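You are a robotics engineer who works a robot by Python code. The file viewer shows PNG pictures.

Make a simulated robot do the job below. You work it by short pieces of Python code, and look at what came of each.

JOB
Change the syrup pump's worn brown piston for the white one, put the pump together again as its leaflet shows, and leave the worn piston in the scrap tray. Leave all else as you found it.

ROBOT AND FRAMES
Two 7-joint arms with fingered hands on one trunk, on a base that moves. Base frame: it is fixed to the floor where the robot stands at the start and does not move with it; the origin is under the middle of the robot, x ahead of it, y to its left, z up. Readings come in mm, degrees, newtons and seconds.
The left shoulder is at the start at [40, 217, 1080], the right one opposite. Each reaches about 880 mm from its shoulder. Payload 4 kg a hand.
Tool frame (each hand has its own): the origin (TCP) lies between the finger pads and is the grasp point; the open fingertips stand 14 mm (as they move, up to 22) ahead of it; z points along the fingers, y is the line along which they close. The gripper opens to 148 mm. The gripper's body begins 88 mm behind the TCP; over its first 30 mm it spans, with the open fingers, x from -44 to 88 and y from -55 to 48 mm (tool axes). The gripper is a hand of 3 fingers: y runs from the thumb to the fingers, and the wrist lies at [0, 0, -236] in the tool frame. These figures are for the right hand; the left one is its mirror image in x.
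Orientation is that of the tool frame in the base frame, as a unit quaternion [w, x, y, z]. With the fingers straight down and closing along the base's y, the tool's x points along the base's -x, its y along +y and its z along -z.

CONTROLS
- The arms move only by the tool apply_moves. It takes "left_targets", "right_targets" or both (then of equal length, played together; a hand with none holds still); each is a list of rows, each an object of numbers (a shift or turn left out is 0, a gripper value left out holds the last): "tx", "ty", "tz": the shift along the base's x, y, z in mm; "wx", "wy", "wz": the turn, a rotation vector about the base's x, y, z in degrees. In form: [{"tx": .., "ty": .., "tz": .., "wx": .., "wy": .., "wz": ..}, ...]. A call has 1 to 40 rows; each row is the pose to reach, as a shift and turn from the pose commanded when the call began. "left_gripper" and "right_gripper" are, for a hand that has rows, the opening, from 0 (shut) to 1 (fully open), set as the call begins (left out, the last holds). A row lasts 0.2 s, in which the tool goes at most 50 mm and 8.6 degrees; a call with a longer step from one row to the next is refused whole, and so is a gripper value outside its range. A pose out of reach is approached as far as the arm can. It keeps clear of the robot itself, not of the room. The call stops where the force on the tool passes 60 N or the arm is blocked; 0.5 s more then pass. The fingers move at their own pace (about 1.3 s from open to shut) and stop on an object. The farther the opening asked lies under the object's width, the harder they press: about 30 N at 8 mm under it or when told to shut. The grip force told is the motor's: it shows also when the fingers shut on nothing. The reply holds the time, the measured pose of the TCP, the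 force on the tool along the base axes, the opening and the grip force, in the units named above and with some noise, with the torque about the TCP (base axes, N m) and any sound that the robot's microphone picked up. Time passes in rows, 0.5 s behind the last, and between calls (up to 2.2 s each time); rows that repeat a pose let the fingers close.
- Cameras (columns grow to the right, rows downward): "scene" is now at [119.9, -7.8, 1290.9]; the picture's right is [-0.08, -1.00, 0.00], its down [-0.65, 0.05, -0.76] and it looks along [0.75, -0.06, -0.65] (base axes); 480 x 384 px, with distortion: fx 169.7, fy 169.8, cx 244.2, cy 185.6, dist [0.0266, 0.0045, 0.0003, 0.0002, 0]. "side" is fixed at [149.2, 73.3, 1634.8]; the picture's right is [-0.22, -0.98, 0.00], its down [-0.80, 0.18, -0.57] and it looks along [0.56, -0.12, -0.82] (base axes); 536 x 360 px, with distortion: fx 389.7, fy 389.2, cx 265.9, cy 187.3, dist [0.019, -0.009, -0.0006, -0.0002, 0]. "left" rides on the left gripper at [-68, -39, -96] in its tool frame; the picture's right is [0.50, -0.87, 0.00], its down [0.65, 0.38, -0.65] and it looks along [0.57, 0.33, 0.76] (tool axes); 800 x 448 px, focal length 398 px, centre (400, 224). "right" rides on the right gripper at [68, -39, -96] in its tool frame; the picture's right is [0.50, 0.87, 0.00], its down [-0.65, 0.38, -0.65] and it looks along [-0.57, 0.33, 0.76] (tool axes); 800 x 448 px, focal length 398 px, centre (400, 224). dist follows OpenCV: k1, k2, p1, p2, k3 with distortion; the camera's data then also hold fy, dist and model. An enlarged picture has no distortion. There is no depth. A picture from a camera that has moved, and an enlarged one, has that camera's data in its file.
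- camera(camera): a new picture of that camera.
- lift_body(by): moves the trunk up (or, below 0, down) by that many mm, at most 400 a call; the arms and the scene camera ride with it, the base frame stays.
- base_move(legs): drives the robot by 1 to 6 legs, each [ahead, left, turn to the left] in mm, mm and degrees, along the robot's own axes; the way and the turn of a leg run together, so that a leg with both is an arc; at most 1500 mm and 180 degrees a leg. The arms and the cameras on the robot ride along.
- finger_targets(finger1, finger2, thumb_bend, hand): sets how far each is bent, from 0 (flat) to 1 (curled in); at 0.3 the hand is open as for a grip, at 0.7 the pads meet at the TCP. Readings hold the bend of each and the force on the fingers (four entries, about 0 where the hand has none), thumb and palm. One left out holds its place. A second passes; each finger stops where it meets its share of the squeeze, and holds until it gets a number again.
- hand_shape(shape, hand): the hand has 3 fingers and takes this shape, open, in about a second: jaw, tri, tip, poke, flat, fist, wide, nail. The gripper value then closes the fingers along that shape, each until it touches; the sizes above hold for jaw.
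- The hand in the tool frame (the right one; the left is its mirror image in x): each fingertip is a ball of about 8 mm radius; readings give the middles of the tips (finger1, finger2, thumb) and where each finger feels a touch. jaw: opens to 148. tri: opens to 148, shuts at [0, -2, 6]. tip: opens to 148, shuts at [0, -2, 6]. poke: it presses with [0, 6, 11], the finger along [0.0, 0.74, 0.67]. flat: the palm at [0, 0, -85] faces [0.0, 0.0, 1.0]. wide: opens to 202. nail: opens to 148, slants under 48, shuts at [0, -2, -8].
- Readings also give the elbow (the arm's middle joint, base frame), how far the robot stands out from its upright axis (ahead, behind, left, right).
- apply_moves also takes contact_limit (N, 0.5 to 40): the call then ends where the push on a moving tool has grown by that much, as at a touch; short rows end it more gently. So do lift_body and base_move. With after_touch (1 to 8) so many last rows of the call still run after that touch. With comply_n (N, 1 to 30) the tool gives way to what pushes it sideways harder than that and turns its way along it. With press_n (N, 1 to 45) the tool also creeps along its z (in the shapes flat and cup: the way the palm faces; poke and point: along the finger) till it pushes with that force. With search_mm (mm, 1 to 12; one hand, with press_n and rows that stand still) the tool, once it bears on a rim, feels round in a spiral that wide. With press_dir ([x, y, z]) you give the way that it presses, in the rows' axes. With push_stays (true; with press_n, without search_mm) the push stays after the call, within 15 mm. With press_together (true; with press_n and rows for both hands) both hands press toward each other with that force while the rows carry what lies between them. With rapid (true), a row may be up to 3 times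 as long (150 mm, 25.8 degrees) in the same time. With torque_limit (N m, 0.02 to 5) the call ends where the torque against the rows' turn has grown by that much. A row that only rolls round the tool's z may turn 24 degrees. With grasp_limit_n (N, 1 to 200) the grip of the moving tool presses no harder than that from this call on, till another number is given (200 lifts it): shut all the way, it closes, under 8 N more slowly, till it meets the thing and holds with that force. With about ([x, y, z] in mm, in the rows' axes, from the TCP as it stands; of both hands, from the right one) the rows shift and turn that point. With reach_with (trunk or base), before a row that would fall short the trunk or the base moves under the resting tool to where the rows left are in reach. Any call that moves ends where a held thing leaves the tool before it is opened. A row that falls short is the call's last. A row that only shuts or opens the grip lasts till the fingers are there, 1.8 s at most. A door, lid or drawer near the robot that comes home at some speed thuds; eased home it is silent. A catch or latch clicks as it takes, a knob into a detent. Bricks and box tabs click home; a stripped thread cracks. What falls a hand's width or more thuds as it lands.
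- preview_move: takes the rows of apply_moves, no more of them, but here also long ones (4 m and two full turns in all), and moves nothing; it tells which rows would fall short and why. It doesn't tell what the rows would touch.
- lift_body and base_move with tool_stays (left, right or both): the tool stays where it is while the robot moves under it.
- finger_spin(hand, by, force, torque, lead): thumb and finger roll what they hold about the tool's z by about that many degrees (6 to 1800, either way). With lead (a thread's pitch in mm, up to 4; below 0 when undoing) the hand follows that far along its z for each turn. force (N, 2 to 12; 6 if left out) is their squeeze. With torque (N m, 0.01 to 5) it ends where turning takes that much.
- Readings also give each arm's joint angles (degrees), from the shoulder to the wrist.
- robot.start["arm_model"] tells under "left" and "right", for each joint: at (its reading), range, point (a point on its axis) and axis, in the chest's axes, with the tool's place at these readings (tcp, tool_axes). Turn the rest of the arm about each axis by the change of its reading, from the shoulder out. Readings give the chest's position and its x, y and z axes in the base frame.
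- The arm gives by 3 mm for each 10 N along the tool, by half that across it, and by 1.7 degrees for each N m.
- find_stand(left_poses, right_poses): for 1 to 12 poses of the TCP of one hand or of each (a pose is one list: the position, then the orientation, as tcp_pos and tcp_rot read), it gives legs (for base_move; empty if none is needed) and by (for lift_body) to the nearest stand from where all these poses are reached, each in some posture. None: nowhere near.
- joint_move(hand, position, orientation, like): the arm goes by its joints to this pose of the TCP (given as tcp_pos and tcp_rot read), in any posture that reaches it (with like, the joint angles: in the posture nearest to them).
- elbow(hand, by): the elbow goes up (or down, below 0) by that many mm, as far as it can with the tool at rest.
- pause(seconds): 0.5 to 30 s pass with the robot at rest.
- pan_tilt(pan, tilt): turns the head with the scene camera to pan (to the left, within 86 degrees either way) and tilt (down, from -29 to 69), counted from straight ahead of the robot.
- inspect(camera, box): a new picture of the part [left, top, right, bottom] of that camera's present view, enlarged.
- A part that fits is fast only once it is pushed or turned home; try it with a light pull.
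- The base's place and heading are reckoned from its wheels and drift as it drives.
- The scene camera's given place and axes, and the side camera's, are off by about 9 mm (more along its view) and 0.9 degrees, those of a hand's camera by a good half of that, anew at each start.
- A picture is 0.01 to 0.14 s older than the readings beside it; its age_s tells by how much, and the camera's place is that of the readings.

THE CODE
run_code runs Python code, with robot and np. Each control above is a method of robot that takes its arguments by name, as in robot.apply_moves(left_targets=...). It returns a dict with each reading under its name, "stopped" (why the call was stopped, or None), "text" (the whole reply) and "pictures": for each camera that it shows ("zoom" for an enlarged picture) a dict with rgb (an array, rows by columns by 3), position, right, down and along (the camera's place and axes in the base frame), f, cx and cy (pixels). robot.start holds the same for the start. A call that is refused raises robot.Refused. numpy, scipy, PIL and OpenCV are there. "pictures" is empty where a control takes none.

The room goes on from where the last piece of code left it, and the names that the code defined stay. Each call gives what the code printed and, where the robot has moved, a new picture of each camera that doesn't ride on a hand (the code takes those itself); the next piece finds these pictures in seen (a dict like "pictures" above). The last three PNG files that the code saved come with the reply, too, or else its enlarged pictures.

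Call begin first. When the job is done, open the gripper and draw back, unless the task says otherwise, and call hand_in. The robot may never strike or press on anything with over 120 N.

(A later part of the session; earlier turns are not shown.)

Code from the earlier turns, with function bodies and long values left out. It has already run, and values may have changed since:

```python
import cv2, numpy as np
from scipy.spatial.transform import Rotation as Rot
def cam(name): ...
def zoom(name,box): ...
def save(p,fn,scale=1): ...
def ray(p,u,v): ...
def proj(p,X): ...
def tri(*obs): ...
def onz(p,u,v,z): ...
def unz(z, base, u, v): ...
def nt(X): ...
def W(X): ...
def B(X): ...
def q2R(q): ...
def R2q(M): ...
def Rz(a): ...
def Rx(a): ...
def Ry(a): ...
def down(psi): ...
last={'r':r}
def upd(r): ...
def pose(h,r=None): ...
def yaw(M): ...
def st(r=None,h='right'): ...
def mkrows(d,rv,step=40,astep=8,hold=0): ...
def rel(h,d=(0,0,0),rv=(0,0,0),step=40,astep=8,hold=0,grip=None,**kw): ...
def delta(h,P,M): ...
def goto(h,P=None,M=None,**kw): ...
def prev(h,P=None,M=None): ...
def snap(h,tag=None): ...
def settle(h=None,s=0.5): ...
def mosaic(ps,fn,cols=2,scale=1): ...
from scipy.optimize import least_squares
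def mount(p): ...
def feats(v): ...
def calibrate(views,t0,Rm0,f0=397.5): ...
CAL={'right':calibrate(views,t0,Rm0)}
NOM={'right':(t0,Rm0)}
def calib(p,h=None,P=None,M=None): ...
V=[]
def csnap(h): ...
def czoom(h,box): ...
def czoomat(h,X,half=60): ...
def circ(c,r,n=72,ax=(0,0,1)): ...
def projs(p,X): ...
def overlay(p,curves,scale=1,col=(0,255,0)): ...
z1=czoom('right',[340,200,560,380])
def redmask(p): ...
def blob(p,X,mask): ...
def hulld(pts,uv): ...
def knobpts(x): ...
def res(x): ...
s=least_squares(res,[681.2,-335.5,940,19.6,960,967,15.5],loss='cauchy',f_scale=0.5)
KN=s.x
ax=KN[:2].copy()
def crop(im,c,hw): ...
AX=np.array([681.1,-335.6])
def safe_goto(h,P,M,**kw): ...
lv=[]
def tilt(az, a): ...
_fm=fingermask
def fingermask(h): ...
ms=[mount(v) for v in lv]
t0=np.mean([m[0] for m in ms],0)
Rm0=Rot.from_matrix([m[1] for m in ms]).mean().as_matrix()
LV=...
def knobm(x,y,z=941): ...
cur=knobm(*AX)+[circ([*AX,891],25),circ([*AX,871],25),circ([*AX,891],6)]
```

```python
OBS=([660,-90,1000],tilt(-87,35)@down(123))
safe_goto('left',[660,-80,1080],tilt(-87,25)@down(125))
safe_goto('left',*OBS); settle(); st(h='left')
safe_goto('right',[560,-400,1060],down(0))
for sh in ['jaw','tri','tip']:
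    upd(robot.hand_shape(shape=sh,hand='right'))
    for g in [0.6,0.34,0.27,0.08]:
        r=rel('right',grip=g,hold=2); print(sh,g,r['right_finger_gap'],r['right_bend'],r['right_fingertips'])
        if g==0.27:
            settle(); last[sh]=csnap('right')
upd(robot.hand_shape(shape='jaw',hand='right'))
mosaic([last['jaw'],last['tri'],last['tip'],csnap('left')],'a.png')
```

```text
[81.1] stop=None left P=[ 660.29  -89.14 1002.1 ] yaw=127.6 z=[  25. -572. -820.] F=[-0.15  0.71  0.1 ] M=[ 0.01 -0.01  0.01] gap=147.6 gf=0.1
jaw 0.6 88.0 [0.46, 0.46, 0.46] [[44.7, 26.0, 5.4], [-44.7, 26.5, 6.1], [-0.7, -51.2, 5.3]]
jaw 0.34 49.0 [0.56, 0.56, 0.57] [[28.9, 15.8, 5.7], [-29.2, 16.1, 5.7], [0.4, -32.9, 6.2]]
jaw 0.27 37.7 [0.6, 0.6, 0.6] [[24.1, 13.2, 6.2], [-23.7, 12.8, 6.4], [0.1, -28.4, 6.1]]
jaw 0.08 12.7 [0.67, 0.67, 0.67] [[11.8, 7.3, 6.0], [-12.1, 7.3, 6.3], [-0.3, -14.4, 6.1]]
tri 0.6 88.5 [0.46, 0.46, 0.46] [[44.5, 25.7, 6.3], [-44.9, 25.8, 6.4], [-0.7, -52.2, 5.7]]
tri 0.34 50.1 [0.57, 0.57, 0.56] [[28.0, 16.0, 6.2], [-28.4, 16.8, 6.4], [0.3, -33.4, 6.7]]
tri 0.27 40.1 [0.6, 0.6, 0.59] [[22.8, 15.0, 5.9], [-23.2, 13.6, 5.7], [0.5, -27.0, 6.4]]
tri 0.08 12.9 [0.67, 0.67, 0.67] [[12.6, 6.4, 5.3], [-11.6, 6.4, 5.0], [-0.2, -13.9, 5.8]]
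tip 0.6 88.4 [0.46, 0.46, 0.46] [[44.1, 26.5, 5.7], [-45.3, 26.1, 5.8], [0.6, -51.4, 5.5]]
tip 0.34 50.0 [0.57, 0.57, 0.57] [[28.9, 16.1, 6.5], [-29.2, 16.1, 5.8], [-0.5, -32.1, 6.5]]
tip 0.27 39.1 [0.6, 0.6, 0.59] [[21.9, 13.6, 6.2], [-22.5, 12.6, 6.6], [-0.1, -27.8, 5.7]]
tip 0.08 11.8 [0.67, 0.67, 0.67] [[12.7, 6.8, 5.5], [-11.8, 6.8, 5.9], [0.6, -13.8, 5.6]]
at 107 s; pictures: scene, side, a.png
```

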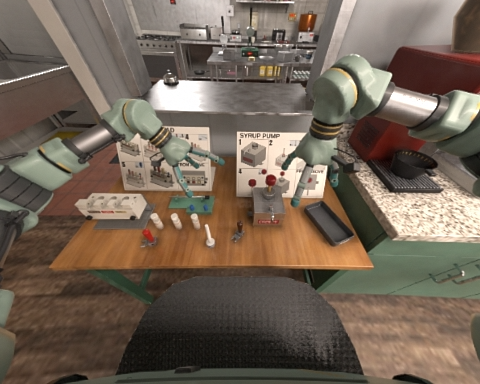

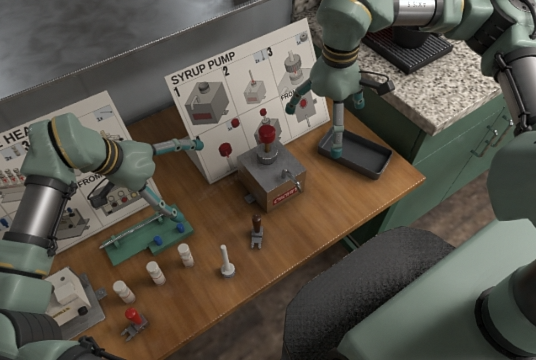

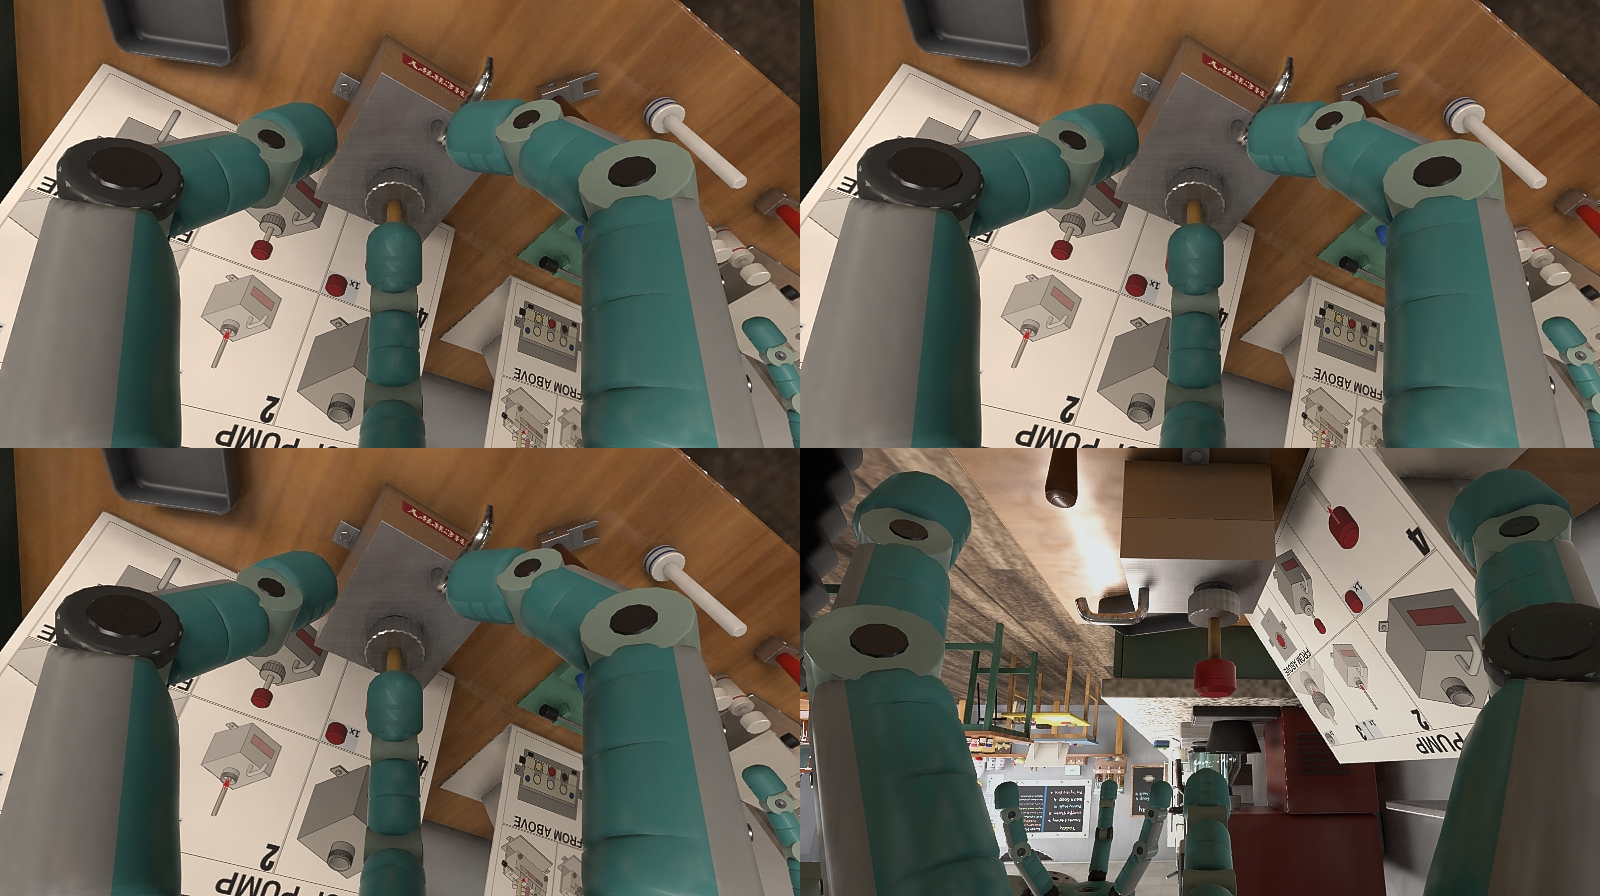

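```python
def fine(h,P,M,tol=0.4,n=3,**kw):
    for i in range(n):
        d,rv=delta(h,P,M)
        if np.linalg.norm(d)<tol and np.linalg.norm(rv)<0.25: break
        r=rel(h,d,rv,hold=1,**kw)
        if r['stopped']: print('STOPPED',r['stopped']); break
    return last['r']
def flip(p): return np.asarray(p['rgb'] if isinstance(p,dict) else p)[::-1,::-1].copy()
settle()
ref0=czoomat('left',[*AX,915],75); ref1=czoomat('left',[*AX,880],38)
save(flip(overlay(ref0,cur)),'a.png')
r=safe_goto('right',[*AX,1030],down(0),grip=0.46)
fine('right',[*AX,1000],down(0)); st()
r=goto('right',[*AX,956],down(0),contact_limit=5,step=10); st()
fine('right',[*AX,956],down(0),contact_limit=5); st()
mosaic([csnap('right'),flip(czoomat('left',[*AX,930],75))],'b.png',1)
save(flip(ref1),'c.png')
```

```text
[112.2] stop=None right P=[ 681.06 -336.97  999.3 ] yaw=-0.1 z=[    2.     2. -1000.] F=[-0.69  0.17  0.  ] M=[ 0.02 -0.02 -0.03] gap=67.6 gf=0.1
[114.3] stop=None right P=[ 680.63 -334.31  956.3 ] yaw=0.0 z=[    2.    -0. -1000.] F=[-0.49 -1.21  0.3 ] M=[-0.   -0.03 -0.02] gap=67.6 gf=0.1
[116.1] stop=None right P=[ 680.47 -335.22  955.8 ] yaw=-0.1 z=[    0.     0. -1000.] F=[ 0.22 -1.06 -0.5 ] M=[0.03 0.01 0.01] gap=67.6 gf=0.0
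at 116 s; pictures: scene, side, a.png, b.png, c.png
```

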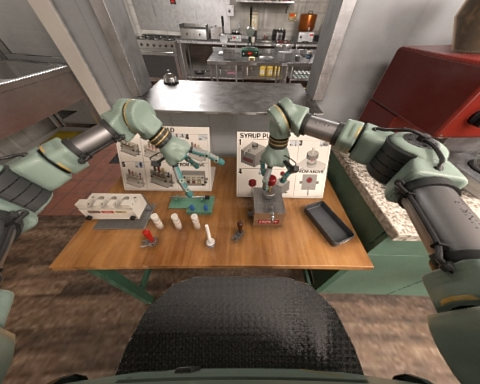

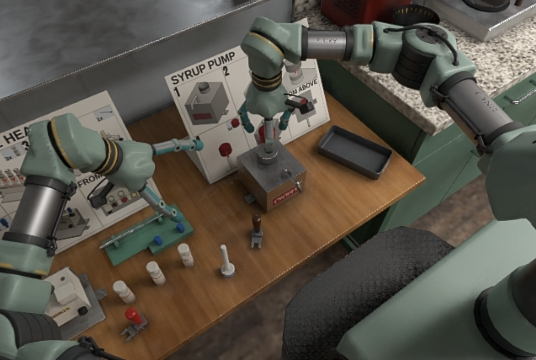

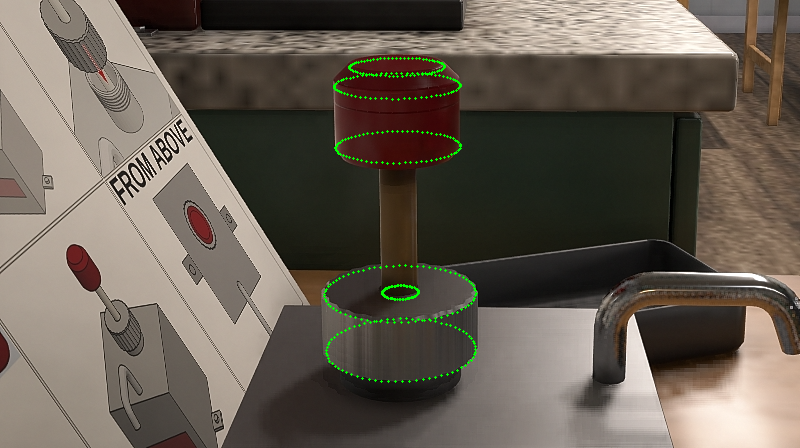

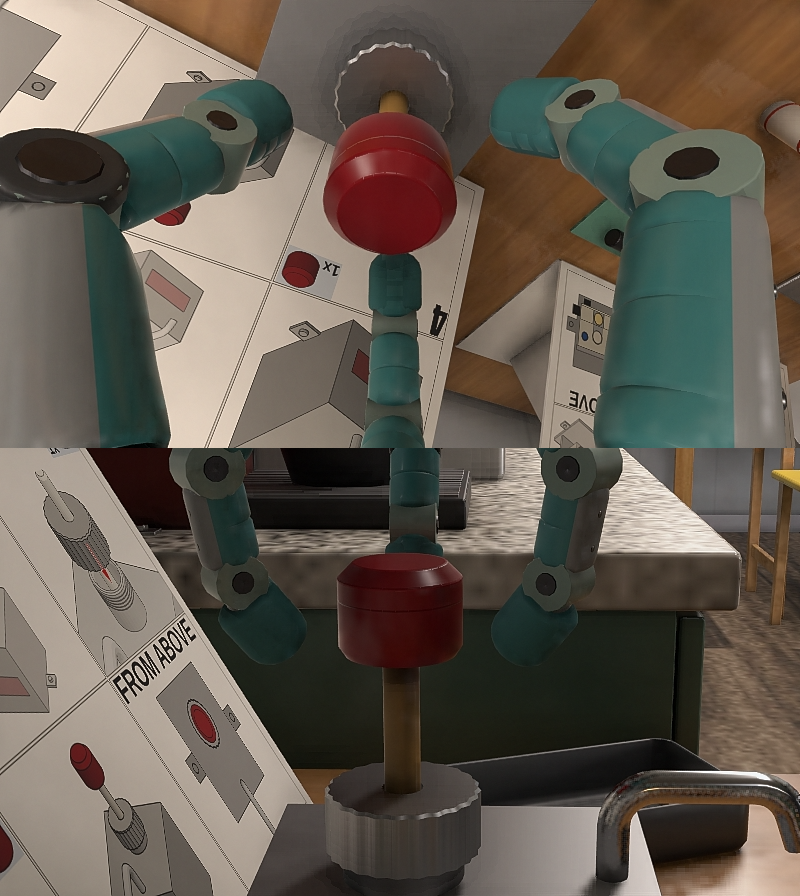

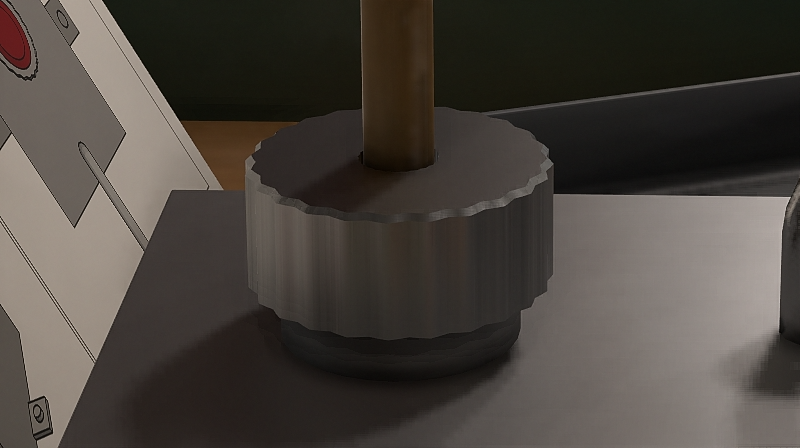

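```python
r=rel('right',grip=0.15,hold=3,grasp_limit_n=30); st(); print(r['right_fingertips'],r['right_finger forces'])
def snd(r):
    keys=[k for k in r if not k.startswith(('left_','right_')) and k not in ('stopped','text','time','trunk travel left (down, up)','robot x, y, heading','stands out','chest position','chest axes','head pan, tilt','pictures')]
    ls=[l for l in r['text'].split('\n') if not l.startswith(('left_','right_','time','trunk','robot x','stands','chest','head'))]
    if keys or ls: print('  >>',{k:r[k] for k in keys},ls)
for i in range(5):
    r=rel('right',(0,0,4),step=2,contact_limit=20); st(); snd(r)
    if r['stopped']: break
mosaic([csnap('right'),flip(czoomat('left',[*AX,930],75))],'b.png',1)
```

```text
[117.9] stop=None right P=[ 680.49 -334.9   955.9 ] yaw=-0.1 z=[    0.     0. -1000.] F=[0.02 0.85 0.2 ] M=[ 0.01 -0.01  0.  ] gap=36.6 gf=21.0
[[22.2, 10.9, 4.7], [-21.2, 12.4, 5.0], [-0.1, -23.3, 5.3]] [19.1, 19.3, 0.0, 0.1, 18.2, 0.2]
[118.8] stop=None right P=[ 680.27 -334.92  961.1 ] yaw=-0.1 z=[    0.     0. -1000.] F=[ 0.31 -0.56  0.1 ] M=[-0.02 -0.03 -0.04] gap=36.5 gf=21.4
  >> {"right joints allow a turn about the tool's z of": [80.0, -280.0]} ["right joints allow a turn about the tool's z of: [80.0, -280.0]"]
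[119.7] stop=None right P=[ 680.46 -335.    964.  ] yaw=-0.1 z=[    0.     0. -1000.] F=[0.07 0.19 0.2 ] M=[ 0.03 -0.02 -0.02] gap=36.5 gf=21.0
  >> {"right joints allow a turn about the tool's z of": [80.0, -280.0]} ["right joints allow a turn about the tool's z of: [80.0, -280.0]"]
[120.5] stop=None right P=[ 681.39 -334.29  968.2 ] yaw=-0.1 z=[    0.     0. -1000.] F=[ 0.32 -0.02 -0.6 ] M=[-0.04 -0.02  0.02] gap=36.6 gf=20.8
  >> {"right joints allow a turn about the tool's z of": [80.0, -280.0]} ["right joints allow a turn about the tool's z of: [80.0, -280.0]"]
[121.5] stop=None right P=[ 679.16 -333.4   972.4 ] yaw=-0.1 z=[    0.     0. -1000.] F=[-0.57  0.45  0.3 ] M=[ 0.01  0.01 -0.04] gap=36.6 gf=21.1
  >> {"right joints allow a turn about the tool's z of": [80.0, -280.0]} ["right joints allow a turn about the tool's z of: [80.0, -280.0]"]
[122.4] stop=None right P=[ 681.01 -335.76  976.3 ] yaw=-0.1 z=[    0.     0. -1000.] F=[ 0.52  0.76 -0.4 ] M=[-0.01  0.01 -0.03] gap=36.6 gf=20.8
  >> {"right joints allow a turn about the tool's z of": [80.0, -280.0]} ["right joints allow a turn about the tool's z of: [80.0, -280.0]"]
at 122 s; pictures: scene, side, b.png
```

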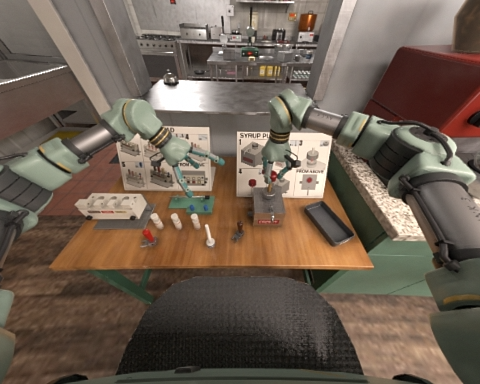

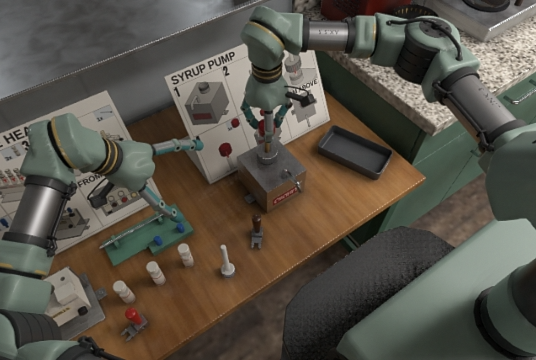

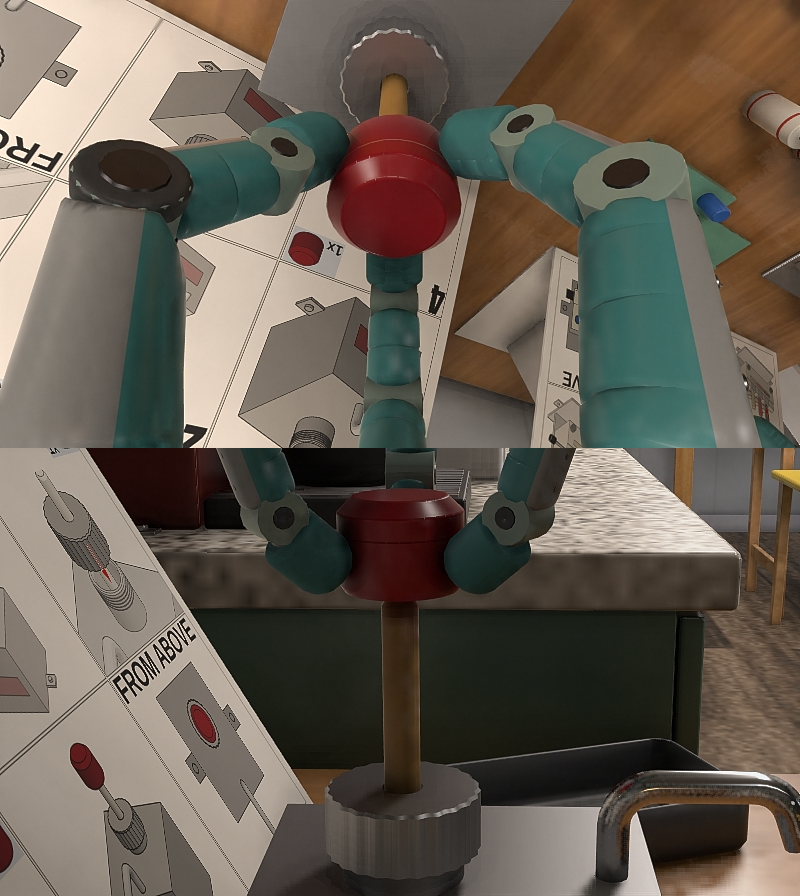

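```python
def snd(r):
    ls=[l for l in r['text'].split('\n') if not l.startswith(('left_','right_','time','trunk','robot x','stands','chest','head','right joints','left joints'))]
    if ls: print('  >>',ls)
ims=[]
for i in range(8):
    r=rel('right',(0,0,5),step=2,contact_limit=12); st(); snd(r)
    if i%2==1 or r['stopped']: ims.append(flip(czoomat('left',[*AX,950],95)))
    if r['stopped']: break
mosaic(ims,'b.png',2)
```

```text
[123.3] stop=None right P=[ 680.84 -335.37  981.9 ] yaw=-0.1 z=[    0.     0. -1000.] F=[0.22 0.02 0.  ] M=[0.   0.01 0.04] gap=36.6 gf=20.5
[124.4] stop=None right P=[ 680.77 -335.02  986.4 ] yaw=-0.1 z=[    0.     0. -1000.] F=[-0.7   0.93 -0.5 ] M=[ 0.01 -0.04  0.01] gap=36.6 gf=20.7
[125.4] stop=None right P=[ 680.46 -333.38  990.5 ] yaw=-0.1 z=[    0.     0. -1000.] F=[0.07 0.19 0.1 ] M=[-0.03  0.01  0.03] gap=36.6 gf=21.4
[126.6] stop=None right P=[ 679.94 -335.22  995.  ] yaw=-0.1 z=[    0.     0. -1000.] F=[-0.68  0.71 -0.1 ] M=[-0.01  0.    0.  ] gap=36.6 gf=21.1
[127.7] stop=None right P=[ 681.68 -335.71 1000.9 ] yaw=-0.1 z=[    0.     0. -1000.] F=[-1.24  0.39 -1.2 ] M=[-0.   -0.03 -0.02] gap=36.9 gf=20.6
[128.6] stop=None right P=[ 680.42 -335.09 1003.7 ] yaw=-0.1 z=[    0.     0. -1000.] F=[ 0.43 -0.28 -0.4 ] M=[-0.01 -0.03 -0.03] gap=37.3 gf=20.8
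[129.7] stop=None right P=[ 681.14 -335.7  1010.8 ] yaw=-0.1 z=[    0.     0. -1000.] F=[-0.28 -0.43 -1.2 ] M=[ 0.01  0.01 -0.02] gap=37.3 gf=20.9
[130.7] stop=None right P=[ 682.28 -334.22 1016.7 ] yaw=-0.1 z=[    2.    -2. -1000.] F=[ 0.04  0.63 -1.2 ] M=[ 0.02 -0.02 -0.01] gap=37.1 gf=21.2
at 131 s; pictures: scene, side, b.png
```

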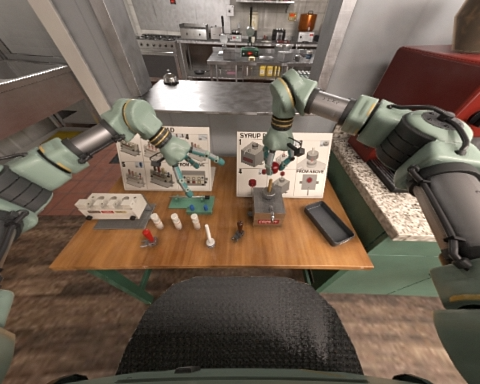

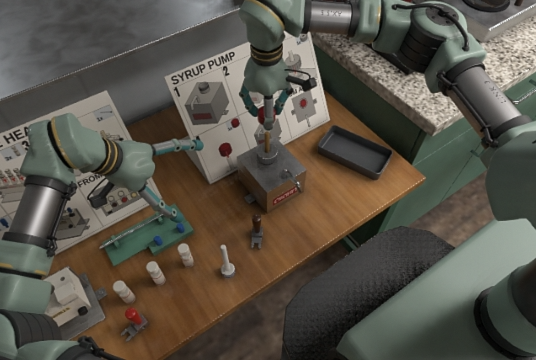

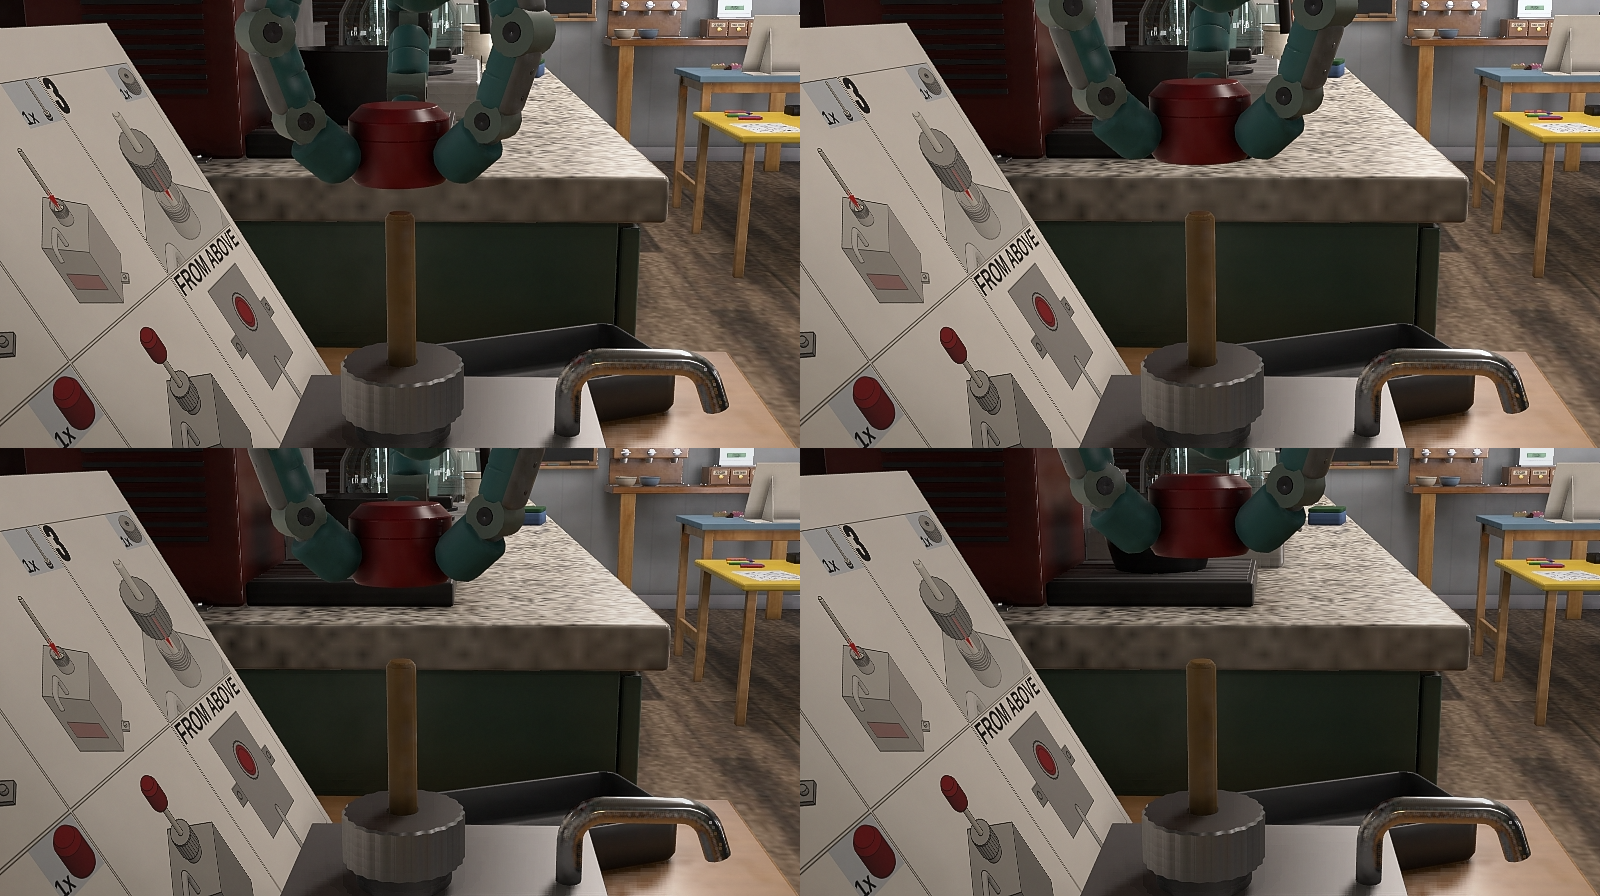

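```python
settle()
rod0=czoomat('left',[*AX,920],60)
o,d=ray(rod0,0,0)
KNP=np.array([482.,-390])
r=safe_goto('right',[*KNP,1000],down(0),step=25)
r=safe_goto('right',[*KNP,900],down(0),step=25);settle();st()
a=csnap('right')
mosaic([overlay(a,[circ([*KNP,761],20),circ([520,-485,761],25)]),flip(overlay(rod0,[circ([*AX,959],6),circ([*AX,891],25)]))],'a.png',1)
```

```text
[135.9] stop=None right P=[ 482.21 -388.42  901.3 ] yaw=-0.1 z=[    0.     0. -1000.] F=[ 0.04  0.09 -0.7 ] M=[-0.01 -0.01  0.  ] gap=37.1 gf=21.2
at 136 s; pictures: scene, side, a.png
```

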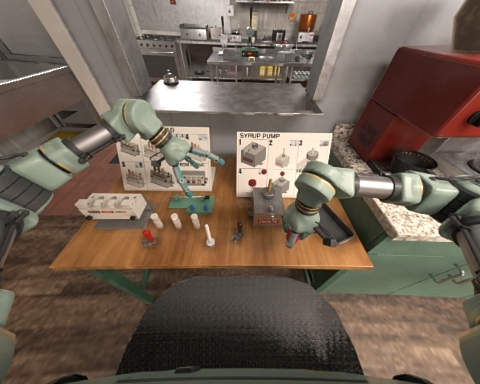

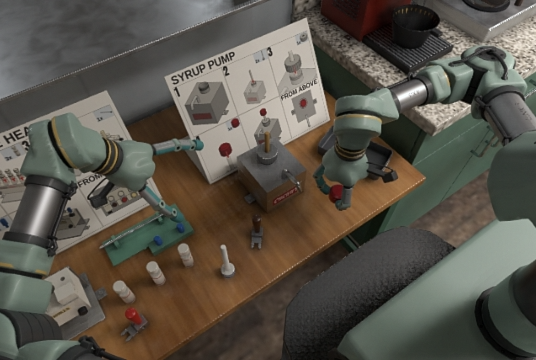

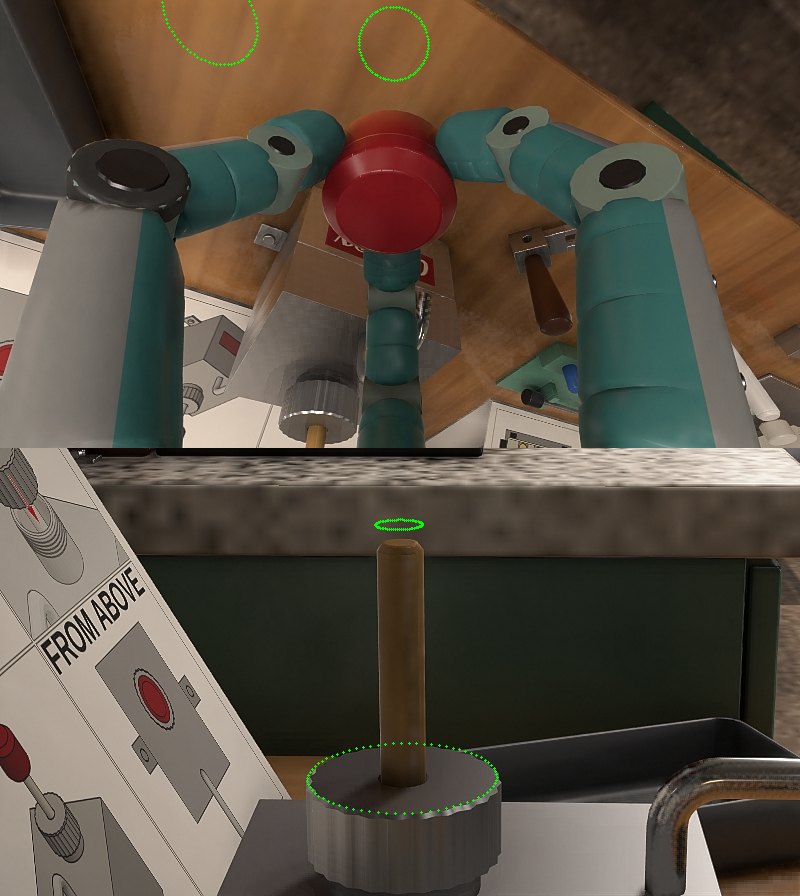

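```python
print(W(last['r']['right_elbow']))
r=safe_goto('right',[*KNP,800],down(0),step=20,contact_limit=8);st();print(W(r['right_elbow']))
if not r['stopped']:
    r=rel('right',(0,0,-30),step=1.5,contact_limit=3);st();snd(r)
settle(s=1);st()
save(csnap('right'),'a.png')
```

```text
[ 430.3  -663.18 1131.5 ]
[140.4] stop=None right P=[ 480.62 -390.48  798.4 ] yaw=0.5 z=[    0.     0. -1000.] F=[-0.11  0.8  -0.6 ] M=[-0.01  0.    0.  ] gap=37.6 gf=21.0
[ 411.46 -662.04 1066.9 ]
[144.2] stop=stopped in row 17 (right hand): the force on the tool changed by as much as was asked; the commanded pose now lies on the row's line, as far along as the tool got right P=[ 482.2  -390.58  777.8 ] yaw=0.5 z=[   -2.     0. -1000.] F=[-0.43 -0.8   1.5 ] M=[-0.01  0.   -0.02] gap=38.0 gf=24.9
  >> ["stopped in row 17 (right hand): the force on the tool changed by as much as was asked; the commanded pose now lies on the row's line, as far along as the tool got"]
[145.2] stop=None right P=[ 482.01 -391.04  777.9 ] yaw=0.5 z=[    0.     0. -1000.] F=[0.26 0.65 0.7 ] M=[-0.01  0.   -0.04] gap=38.0 gf=21.0
at 145 s; pictures: scene, side, a.png
```

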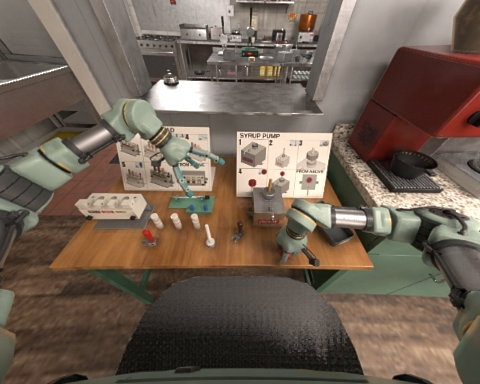

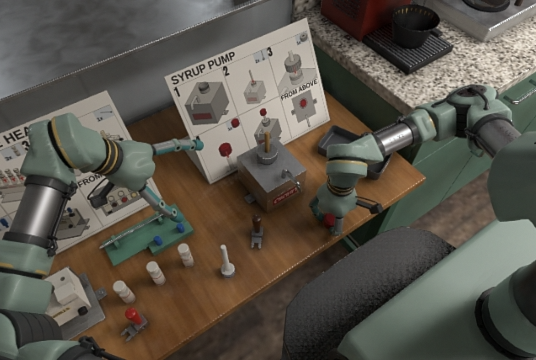

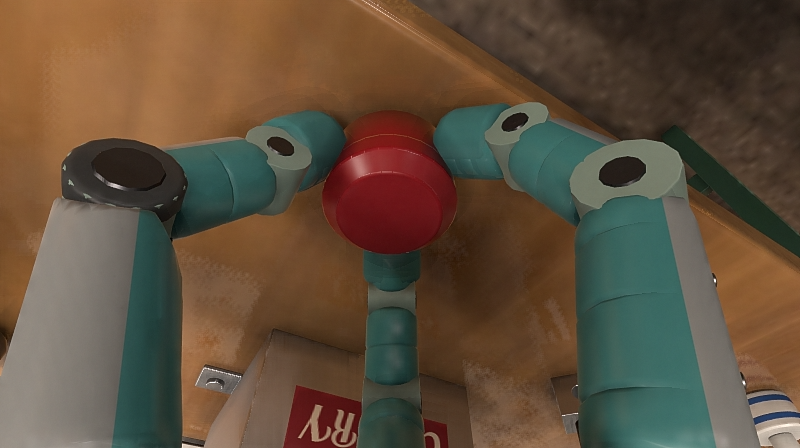

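```python
r=rel('right',grip=0.42,hold=2);st()
r=rel('right',(0,0,40),step=10);r=rel('right',(0,0,60),step=30);settle();a=csnap('right')
r=safe_goto('right',[*KNP,1010],down(0))
r=safe_goto('right',[*AX,1010],down(-60),grip=0.44);settle();st()
r=goto('right',[*AX,930],down(-60),step=15,contact_limit=5);settle();st()
r=goto('right',[*AX,888],down(-60),step=6,contact_limit=4);settle();st();print(r['right_joint angles'])
b=csnap('right')
mosaic([overlay(a,knobm(*KNP,762)),overlay(b,[circ([*AX,891],25)]),flip(czoomat('left',[*AX,910],75))],'a.png',2)
```

```text
[146.8] stop=None right P=[ 481.64 -391.97  777.6 ] yaw=0.5 z=[    0.     0. -1000.] F=[ 0.63 -1.12  0.8 ] M=[-0.01 -0.03 -0.01] gap=61.4 gf=0.1
[153.5] stop=None right P=[ 681.23 -335.74 1009.2 ] yaw=-60.1 z=[   -1.    -4. -1000.] F=[-0.17 -0.15 -0.3 ] M=[-0.   -0.05  0.  ] gap=65.2 gf=0.0
[158.0] stop=None right P=[ 682.02 -334.87  928.8 ] yaw=-60.1 z=[   -1.    -4. -1000.] F=[-0.15 -0.37  0.2 ] M=[-0.05  0.02  0.04] gap=65.2 gf=0.1
[160.6] stop=None right P=[ 680.64 -334.53  889.3 ] yaw=-60.1 z=[   -3.     3. -1000.] F=[ 0.2 -0.3  0.1] M=[-0.01  0.    0.03] gap=65.2 gf=0.1
[78.1, 20.0, -78.6, 75.3, -140.7, 115.0, 165.5]
at 161 s; pictures: scene, side, a.png
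```

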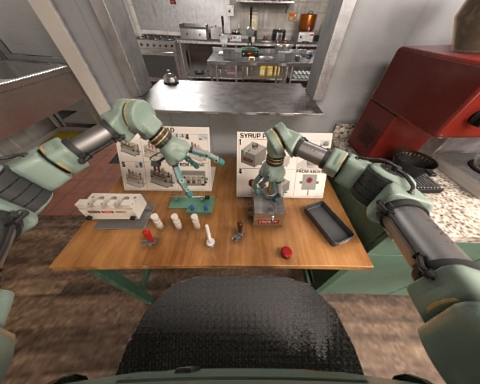

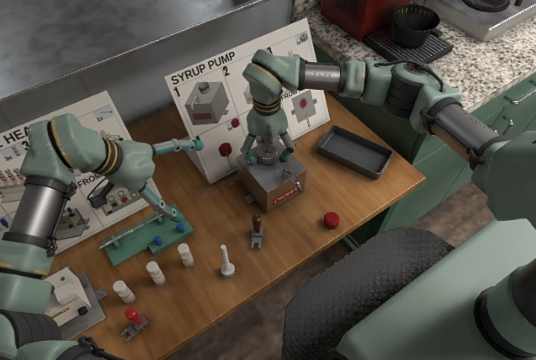

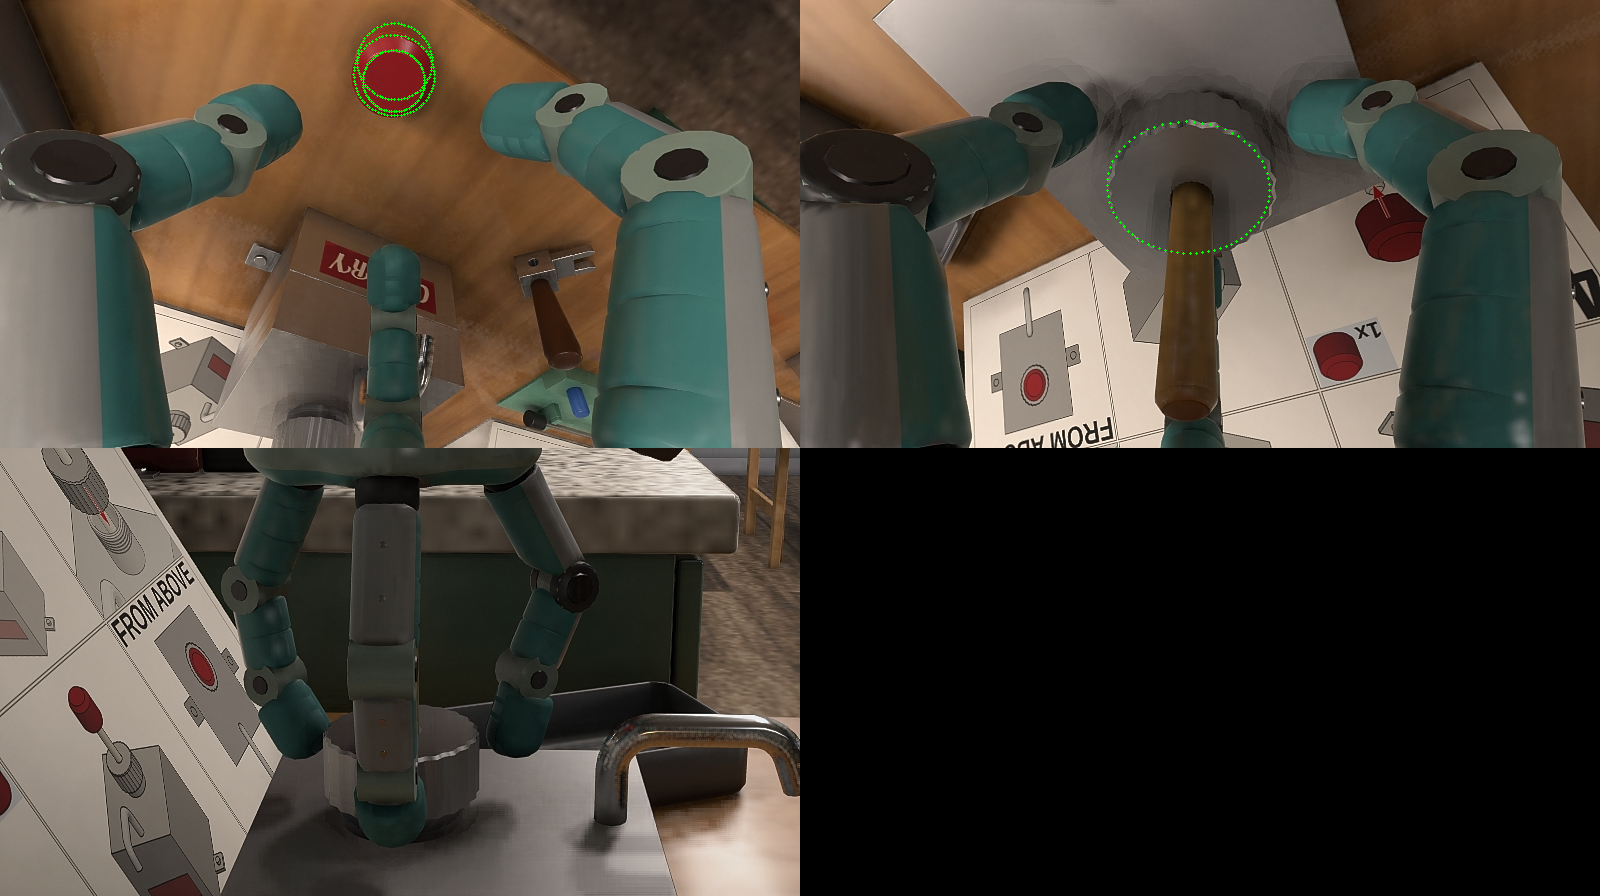

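```python
r=rel('right',(0,0,-1))
r=rel('right',grip=0.22,hold=3,grasp_limit_n=40); st(); print(r['right_fingertips'],r['right_finger forces'])
c0=czoomat('right',[*AX,885],90)
for i in range(4):
    r=rel('right',(0,0,0.08),(0,0,10),astep=2.5,torque_limit=1.5); st(); snd(r)
    if r['stopped']: break
c1=czoomat('right',[*AX,885],90)
mosaic([c0,c1,flip(czoomat('left',[*AX,890],50))],'a.png',2)
```

```text
[162.5] stop=None right P=[ 681.66 -334.95  886.6 ] yaw=-60.2 z=[   -2.     1. -1000.] F=[-1.11  0.45  0.3 ] M=[-0.04 -0.08 -0.07] gap=47.6 gf=30.0
[[24.8, 14.1, 5.4], [-26.7, 15.9, 5.9], [-0.4, -30.5, 5.5]] [24.6, 29.3, 0.0, 0.1, 28.2, 0.1]
[163.9] stop=None right P=[ 681.46 -335.19  886.5 ] yaw=-50.5 z=[   -1.     6. -1000.] F=[-1.98  1.23  0.7 ] M=[-0.05 -0.04 -0.2 ] gap=47.7 gf=29.8
[165.3] stop=None right P=[ 681.82 -336.95  887.4 ] yaw=-40.5 z=[   -7.    -0. -1000.] F=[ 1.84 -0.53  0.  ] M=[ 0.02 -0.01 -0.26] gap=48.0 gf=29.9
[166.5] stop=None right P=[ 682.55 -337.57  887.5 ] yaw=-30.3 z=[   -3.     4. -1000.] F=[ 4.33 -3.69  0.6 ] M=[ 0.01  0.05 -0.04] gap=47.9 gf=29.4
[167.7] stop=None right P=[ 682.51 -337.12  887.6 ] yaw=-20.1 z=[   -4.     1. -1000.] F=[ 3.78 -2.39  0.6 ] M=[-0.06  0.08 -0.06] gap=47.9 gf=30.2
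at 168 s; pictures: scene, side, a.png
```

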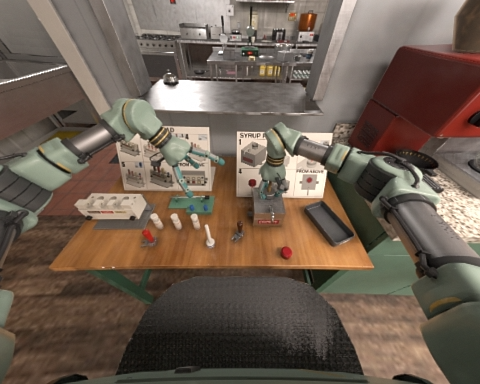

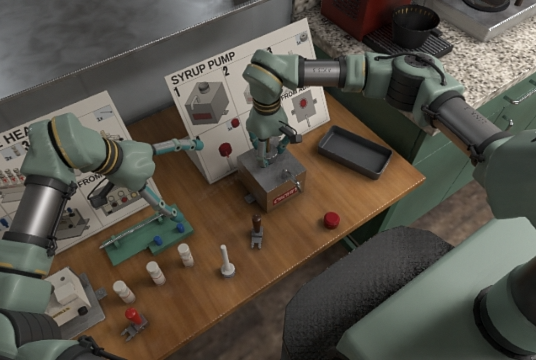

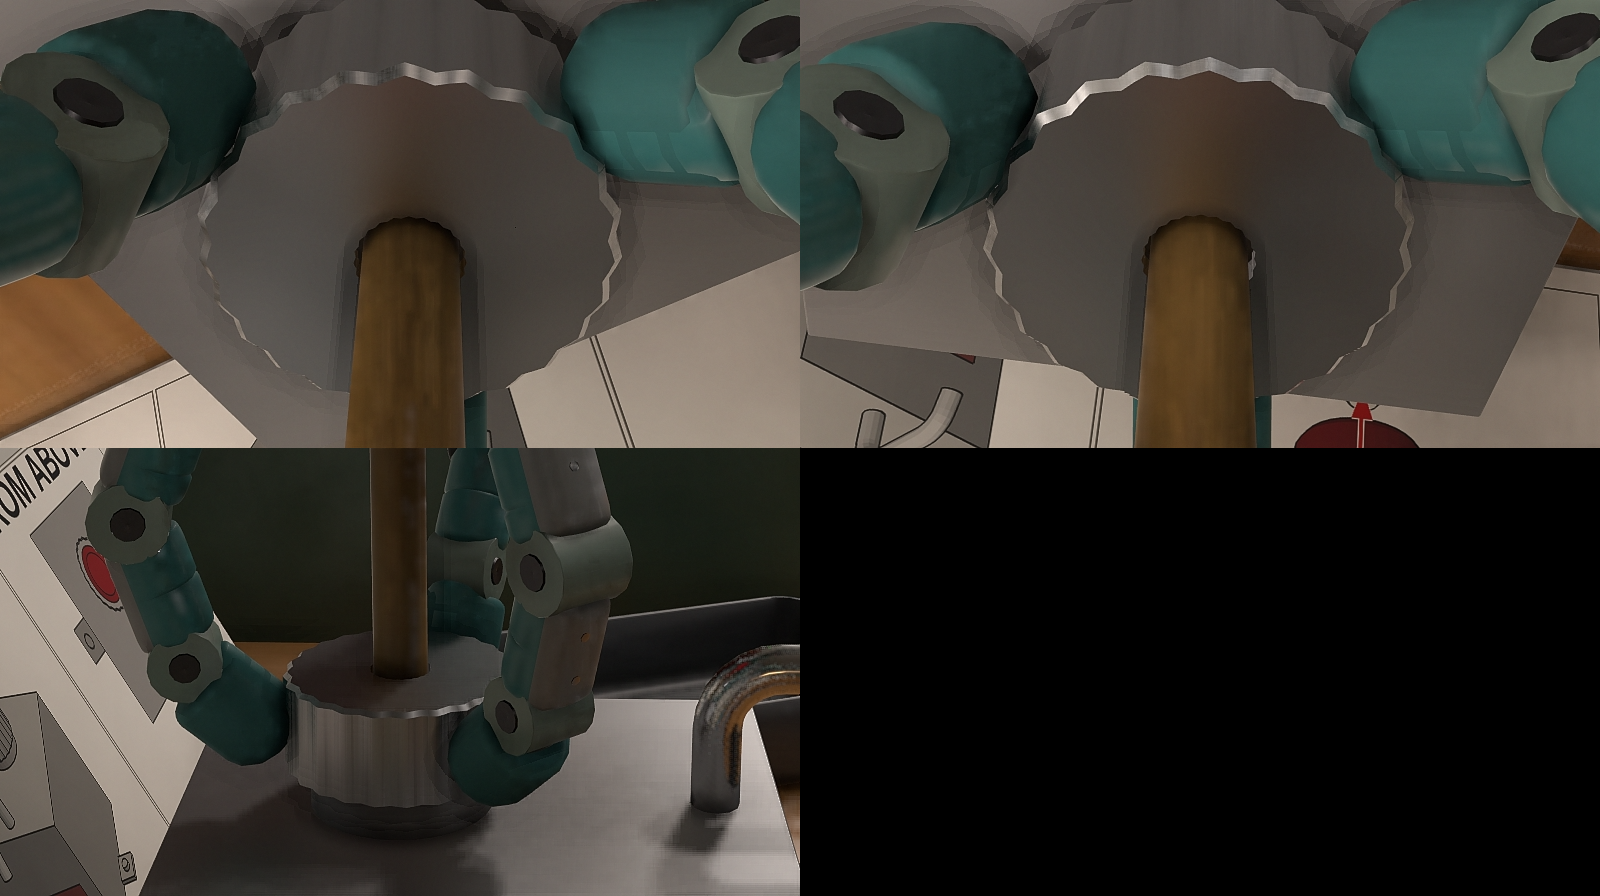

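```python
tot=40
def F(r=None,h='right'): return W((r or last['r'])[h+'_force'])
def turn(deg,pitch,fz=0,lim=1.0,chunk=40,verbose=True):
    global tot
    n_=int(np.ceil(abs(deg)/chunk));a=deg/n_
    for i in range(n_):
        f=F(); c=np.array([f[0]*0.12,f[1]*0.12,(f[2]-fz)*0.15]); c=np.clip(c,-1,1)
        c[:2]*=(np.abs(f[:2])>1.5)
        r=rel('right',c+[0,0,pitch*a/360],(0,0,a),astep=6,torque_limit=lim); tot+=a
        if verbose: print(round(tot),end=' '); st(); snd(r)
        if r['stopped']: return r
    return r
r=turn(280,3,fz=-1.5)
print(r['right_joint angles'])
mosaic([czoomat('right',[*AX,885],90),flip(czoomat('left',[*AX,890],50))],'a.png',2)
```

```text
80 [169.7] stop=None right P=[ 682.74 -335.49  887.6 ] yaw=19.9 z=[  -10.     2. -1000.] F=[ 4.9  -0.15 -0.3 ] M=[-0.04 -0.   -0.05] gap=47.9 gf=30.7
120 [171.6] stop=None right P=[ 683.39 -335.75  887.4 ] yaw=60.3 z=[   -5.    -4. -1000.] F=[ 2.58  0.79 -1.3 ] M=[-0.04 -0.02 -0.03] gap=48.4 gf=29.7
160 [173.4] stop=None right P=[ 683.09 -335.41  887.6 ] yaw=100.0 z=[   -3.    -3. -1000.] F=[ 0.42  2.64 -1.  ] M=[-0.08 -0.07 -0.07] gap=48.4 gf=29.8
200 [175.2] stop=None right P=[ 681.52 -334.24  889.3 ] yaw=140.2 z=[   -1.    -6. -1000.] F=[-2.08  0.73 -1.1 ] M=[-0.01 -0.08 -0.06] gap=48.4 gf=29.9
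240 [177.3] stop=None right P=[ 681.24 -334.67  889.4 ] yaw=-179.7 z=[    1.    -4. -1000.] F=[-2.84 -0.36 -0.2 ] M=[ 0.04 -0.01 -0.05] gap=48.4 gf=30.0
280 [179.3] stop=None right P=[ 680.99 -335.54  888.5 ] yaw=-140.0 z=[    4.     1. -1000.] F=[-3.03 -1.36 -0.8 ] M=[ 0.05  0.04 -0.02] gap=47.9 gf=29.7
320 [181.1] stop=None right P=[ 681.27 -336.19  888.8 ] yaw=-100.0 z=[    2.     5. -1000.] F=[-2.56 -0.47 -0.6 ] M=[ 0.    0.05 -0.04] gap=47.6 gf=29.7
[96.7, 18.3, -113.2, 75.6, -102.5, 84.3, -140.5]
at 181 s; pictures: scene, side, a.png
```

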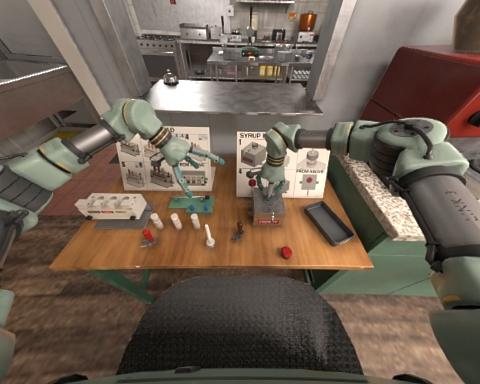

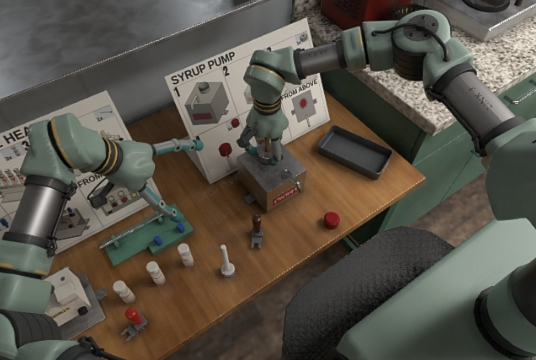

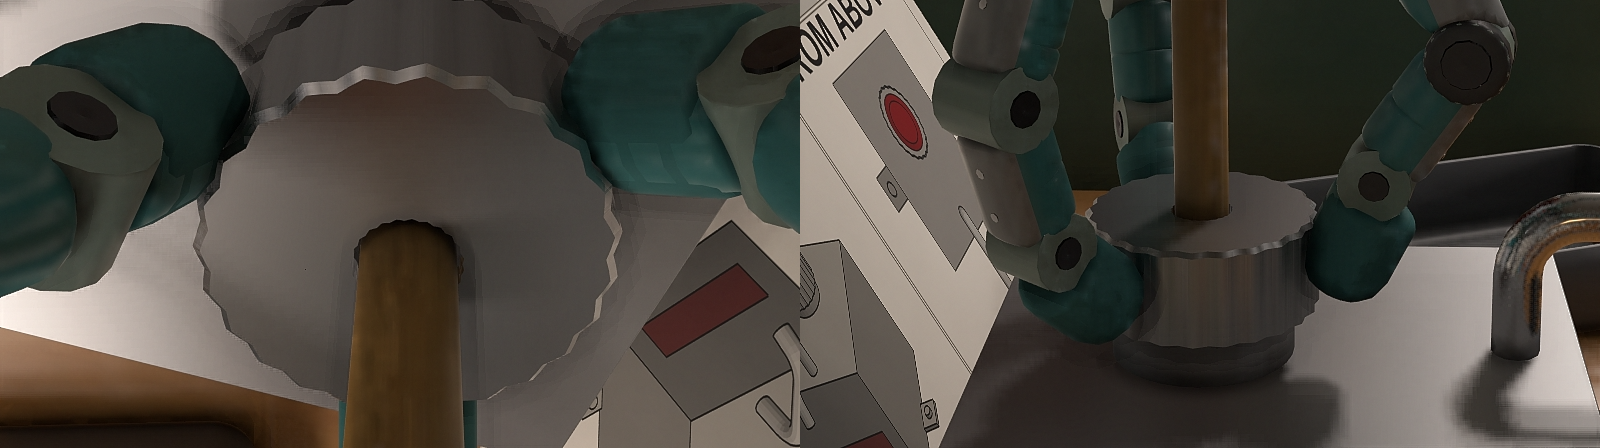

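```python
def regrip(back,z=None):
    r=rel('right',grip=0.42,hold=1)
    r=rel('right',(0,0,0),(0,0,back),astep=16); 
    P,M=pose('right')
    r=goto('right',[*AX,P[2] if z is None else z],down(yaw(M)))
    r=rel('right',grip=0.22,hold=3); st(); return r
r=rel('right',(0,0,4),step=1,contact_limit=5); st(); snd(r)
if r['stopped']:
    r=rel('right',(0,0,F()[2]*0.3)); st()
    regrip(-310,889.5); print(last['r']['right_joint angles'])
mosaic([czoomat('right',[*AX,885],90),flip(czoomat('left',[*AX,890],50))],'a.png',2)
```

```text
[182.4] stop=stopped in row 4 (right hand): the force on the tool changed by as much as was asked; the commanded pose now lies on the row's line, as far along as the tool got right P=[ 681.27 -336.19  888.7 ] yaw=-100.1 z=[    2.     5. -1000.] F=[-1.69 -1.26 -0.2 ] M=[ 0.02  0.07 -0.02] gap=47.7 gf=29.6
  >> ["stopped in row 4 (right hand): the force on the tool changed by as much as was asked; the commanded pose now lies on the row's line, as far along as the tool got"]
[182.7] stop=None right P=[ 681.27 -336.19  888.7 ] yaw=-100.1 z=[   -0.     4. -1000.] F=[-1.55 -1.96 -0.1 ] M=[ 0.01  0.09 -0.02] gap=47.7 gf=30.1
[191.6] stop=None right P=[ 680.93 -337.02  887.7 ] yaw=-50.0 z=[    4.    -1. -1000.] F=[ 1.13 -1.21 -0.7 ] M=[ 0.06 -0.02 -0.03] gap=47.2 gf=30.3
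[81.7, 20.9, -84.8, 76.5, -133.8, 109.5, 159.9]
at 192 s; pictures: scene, side, a.png
```

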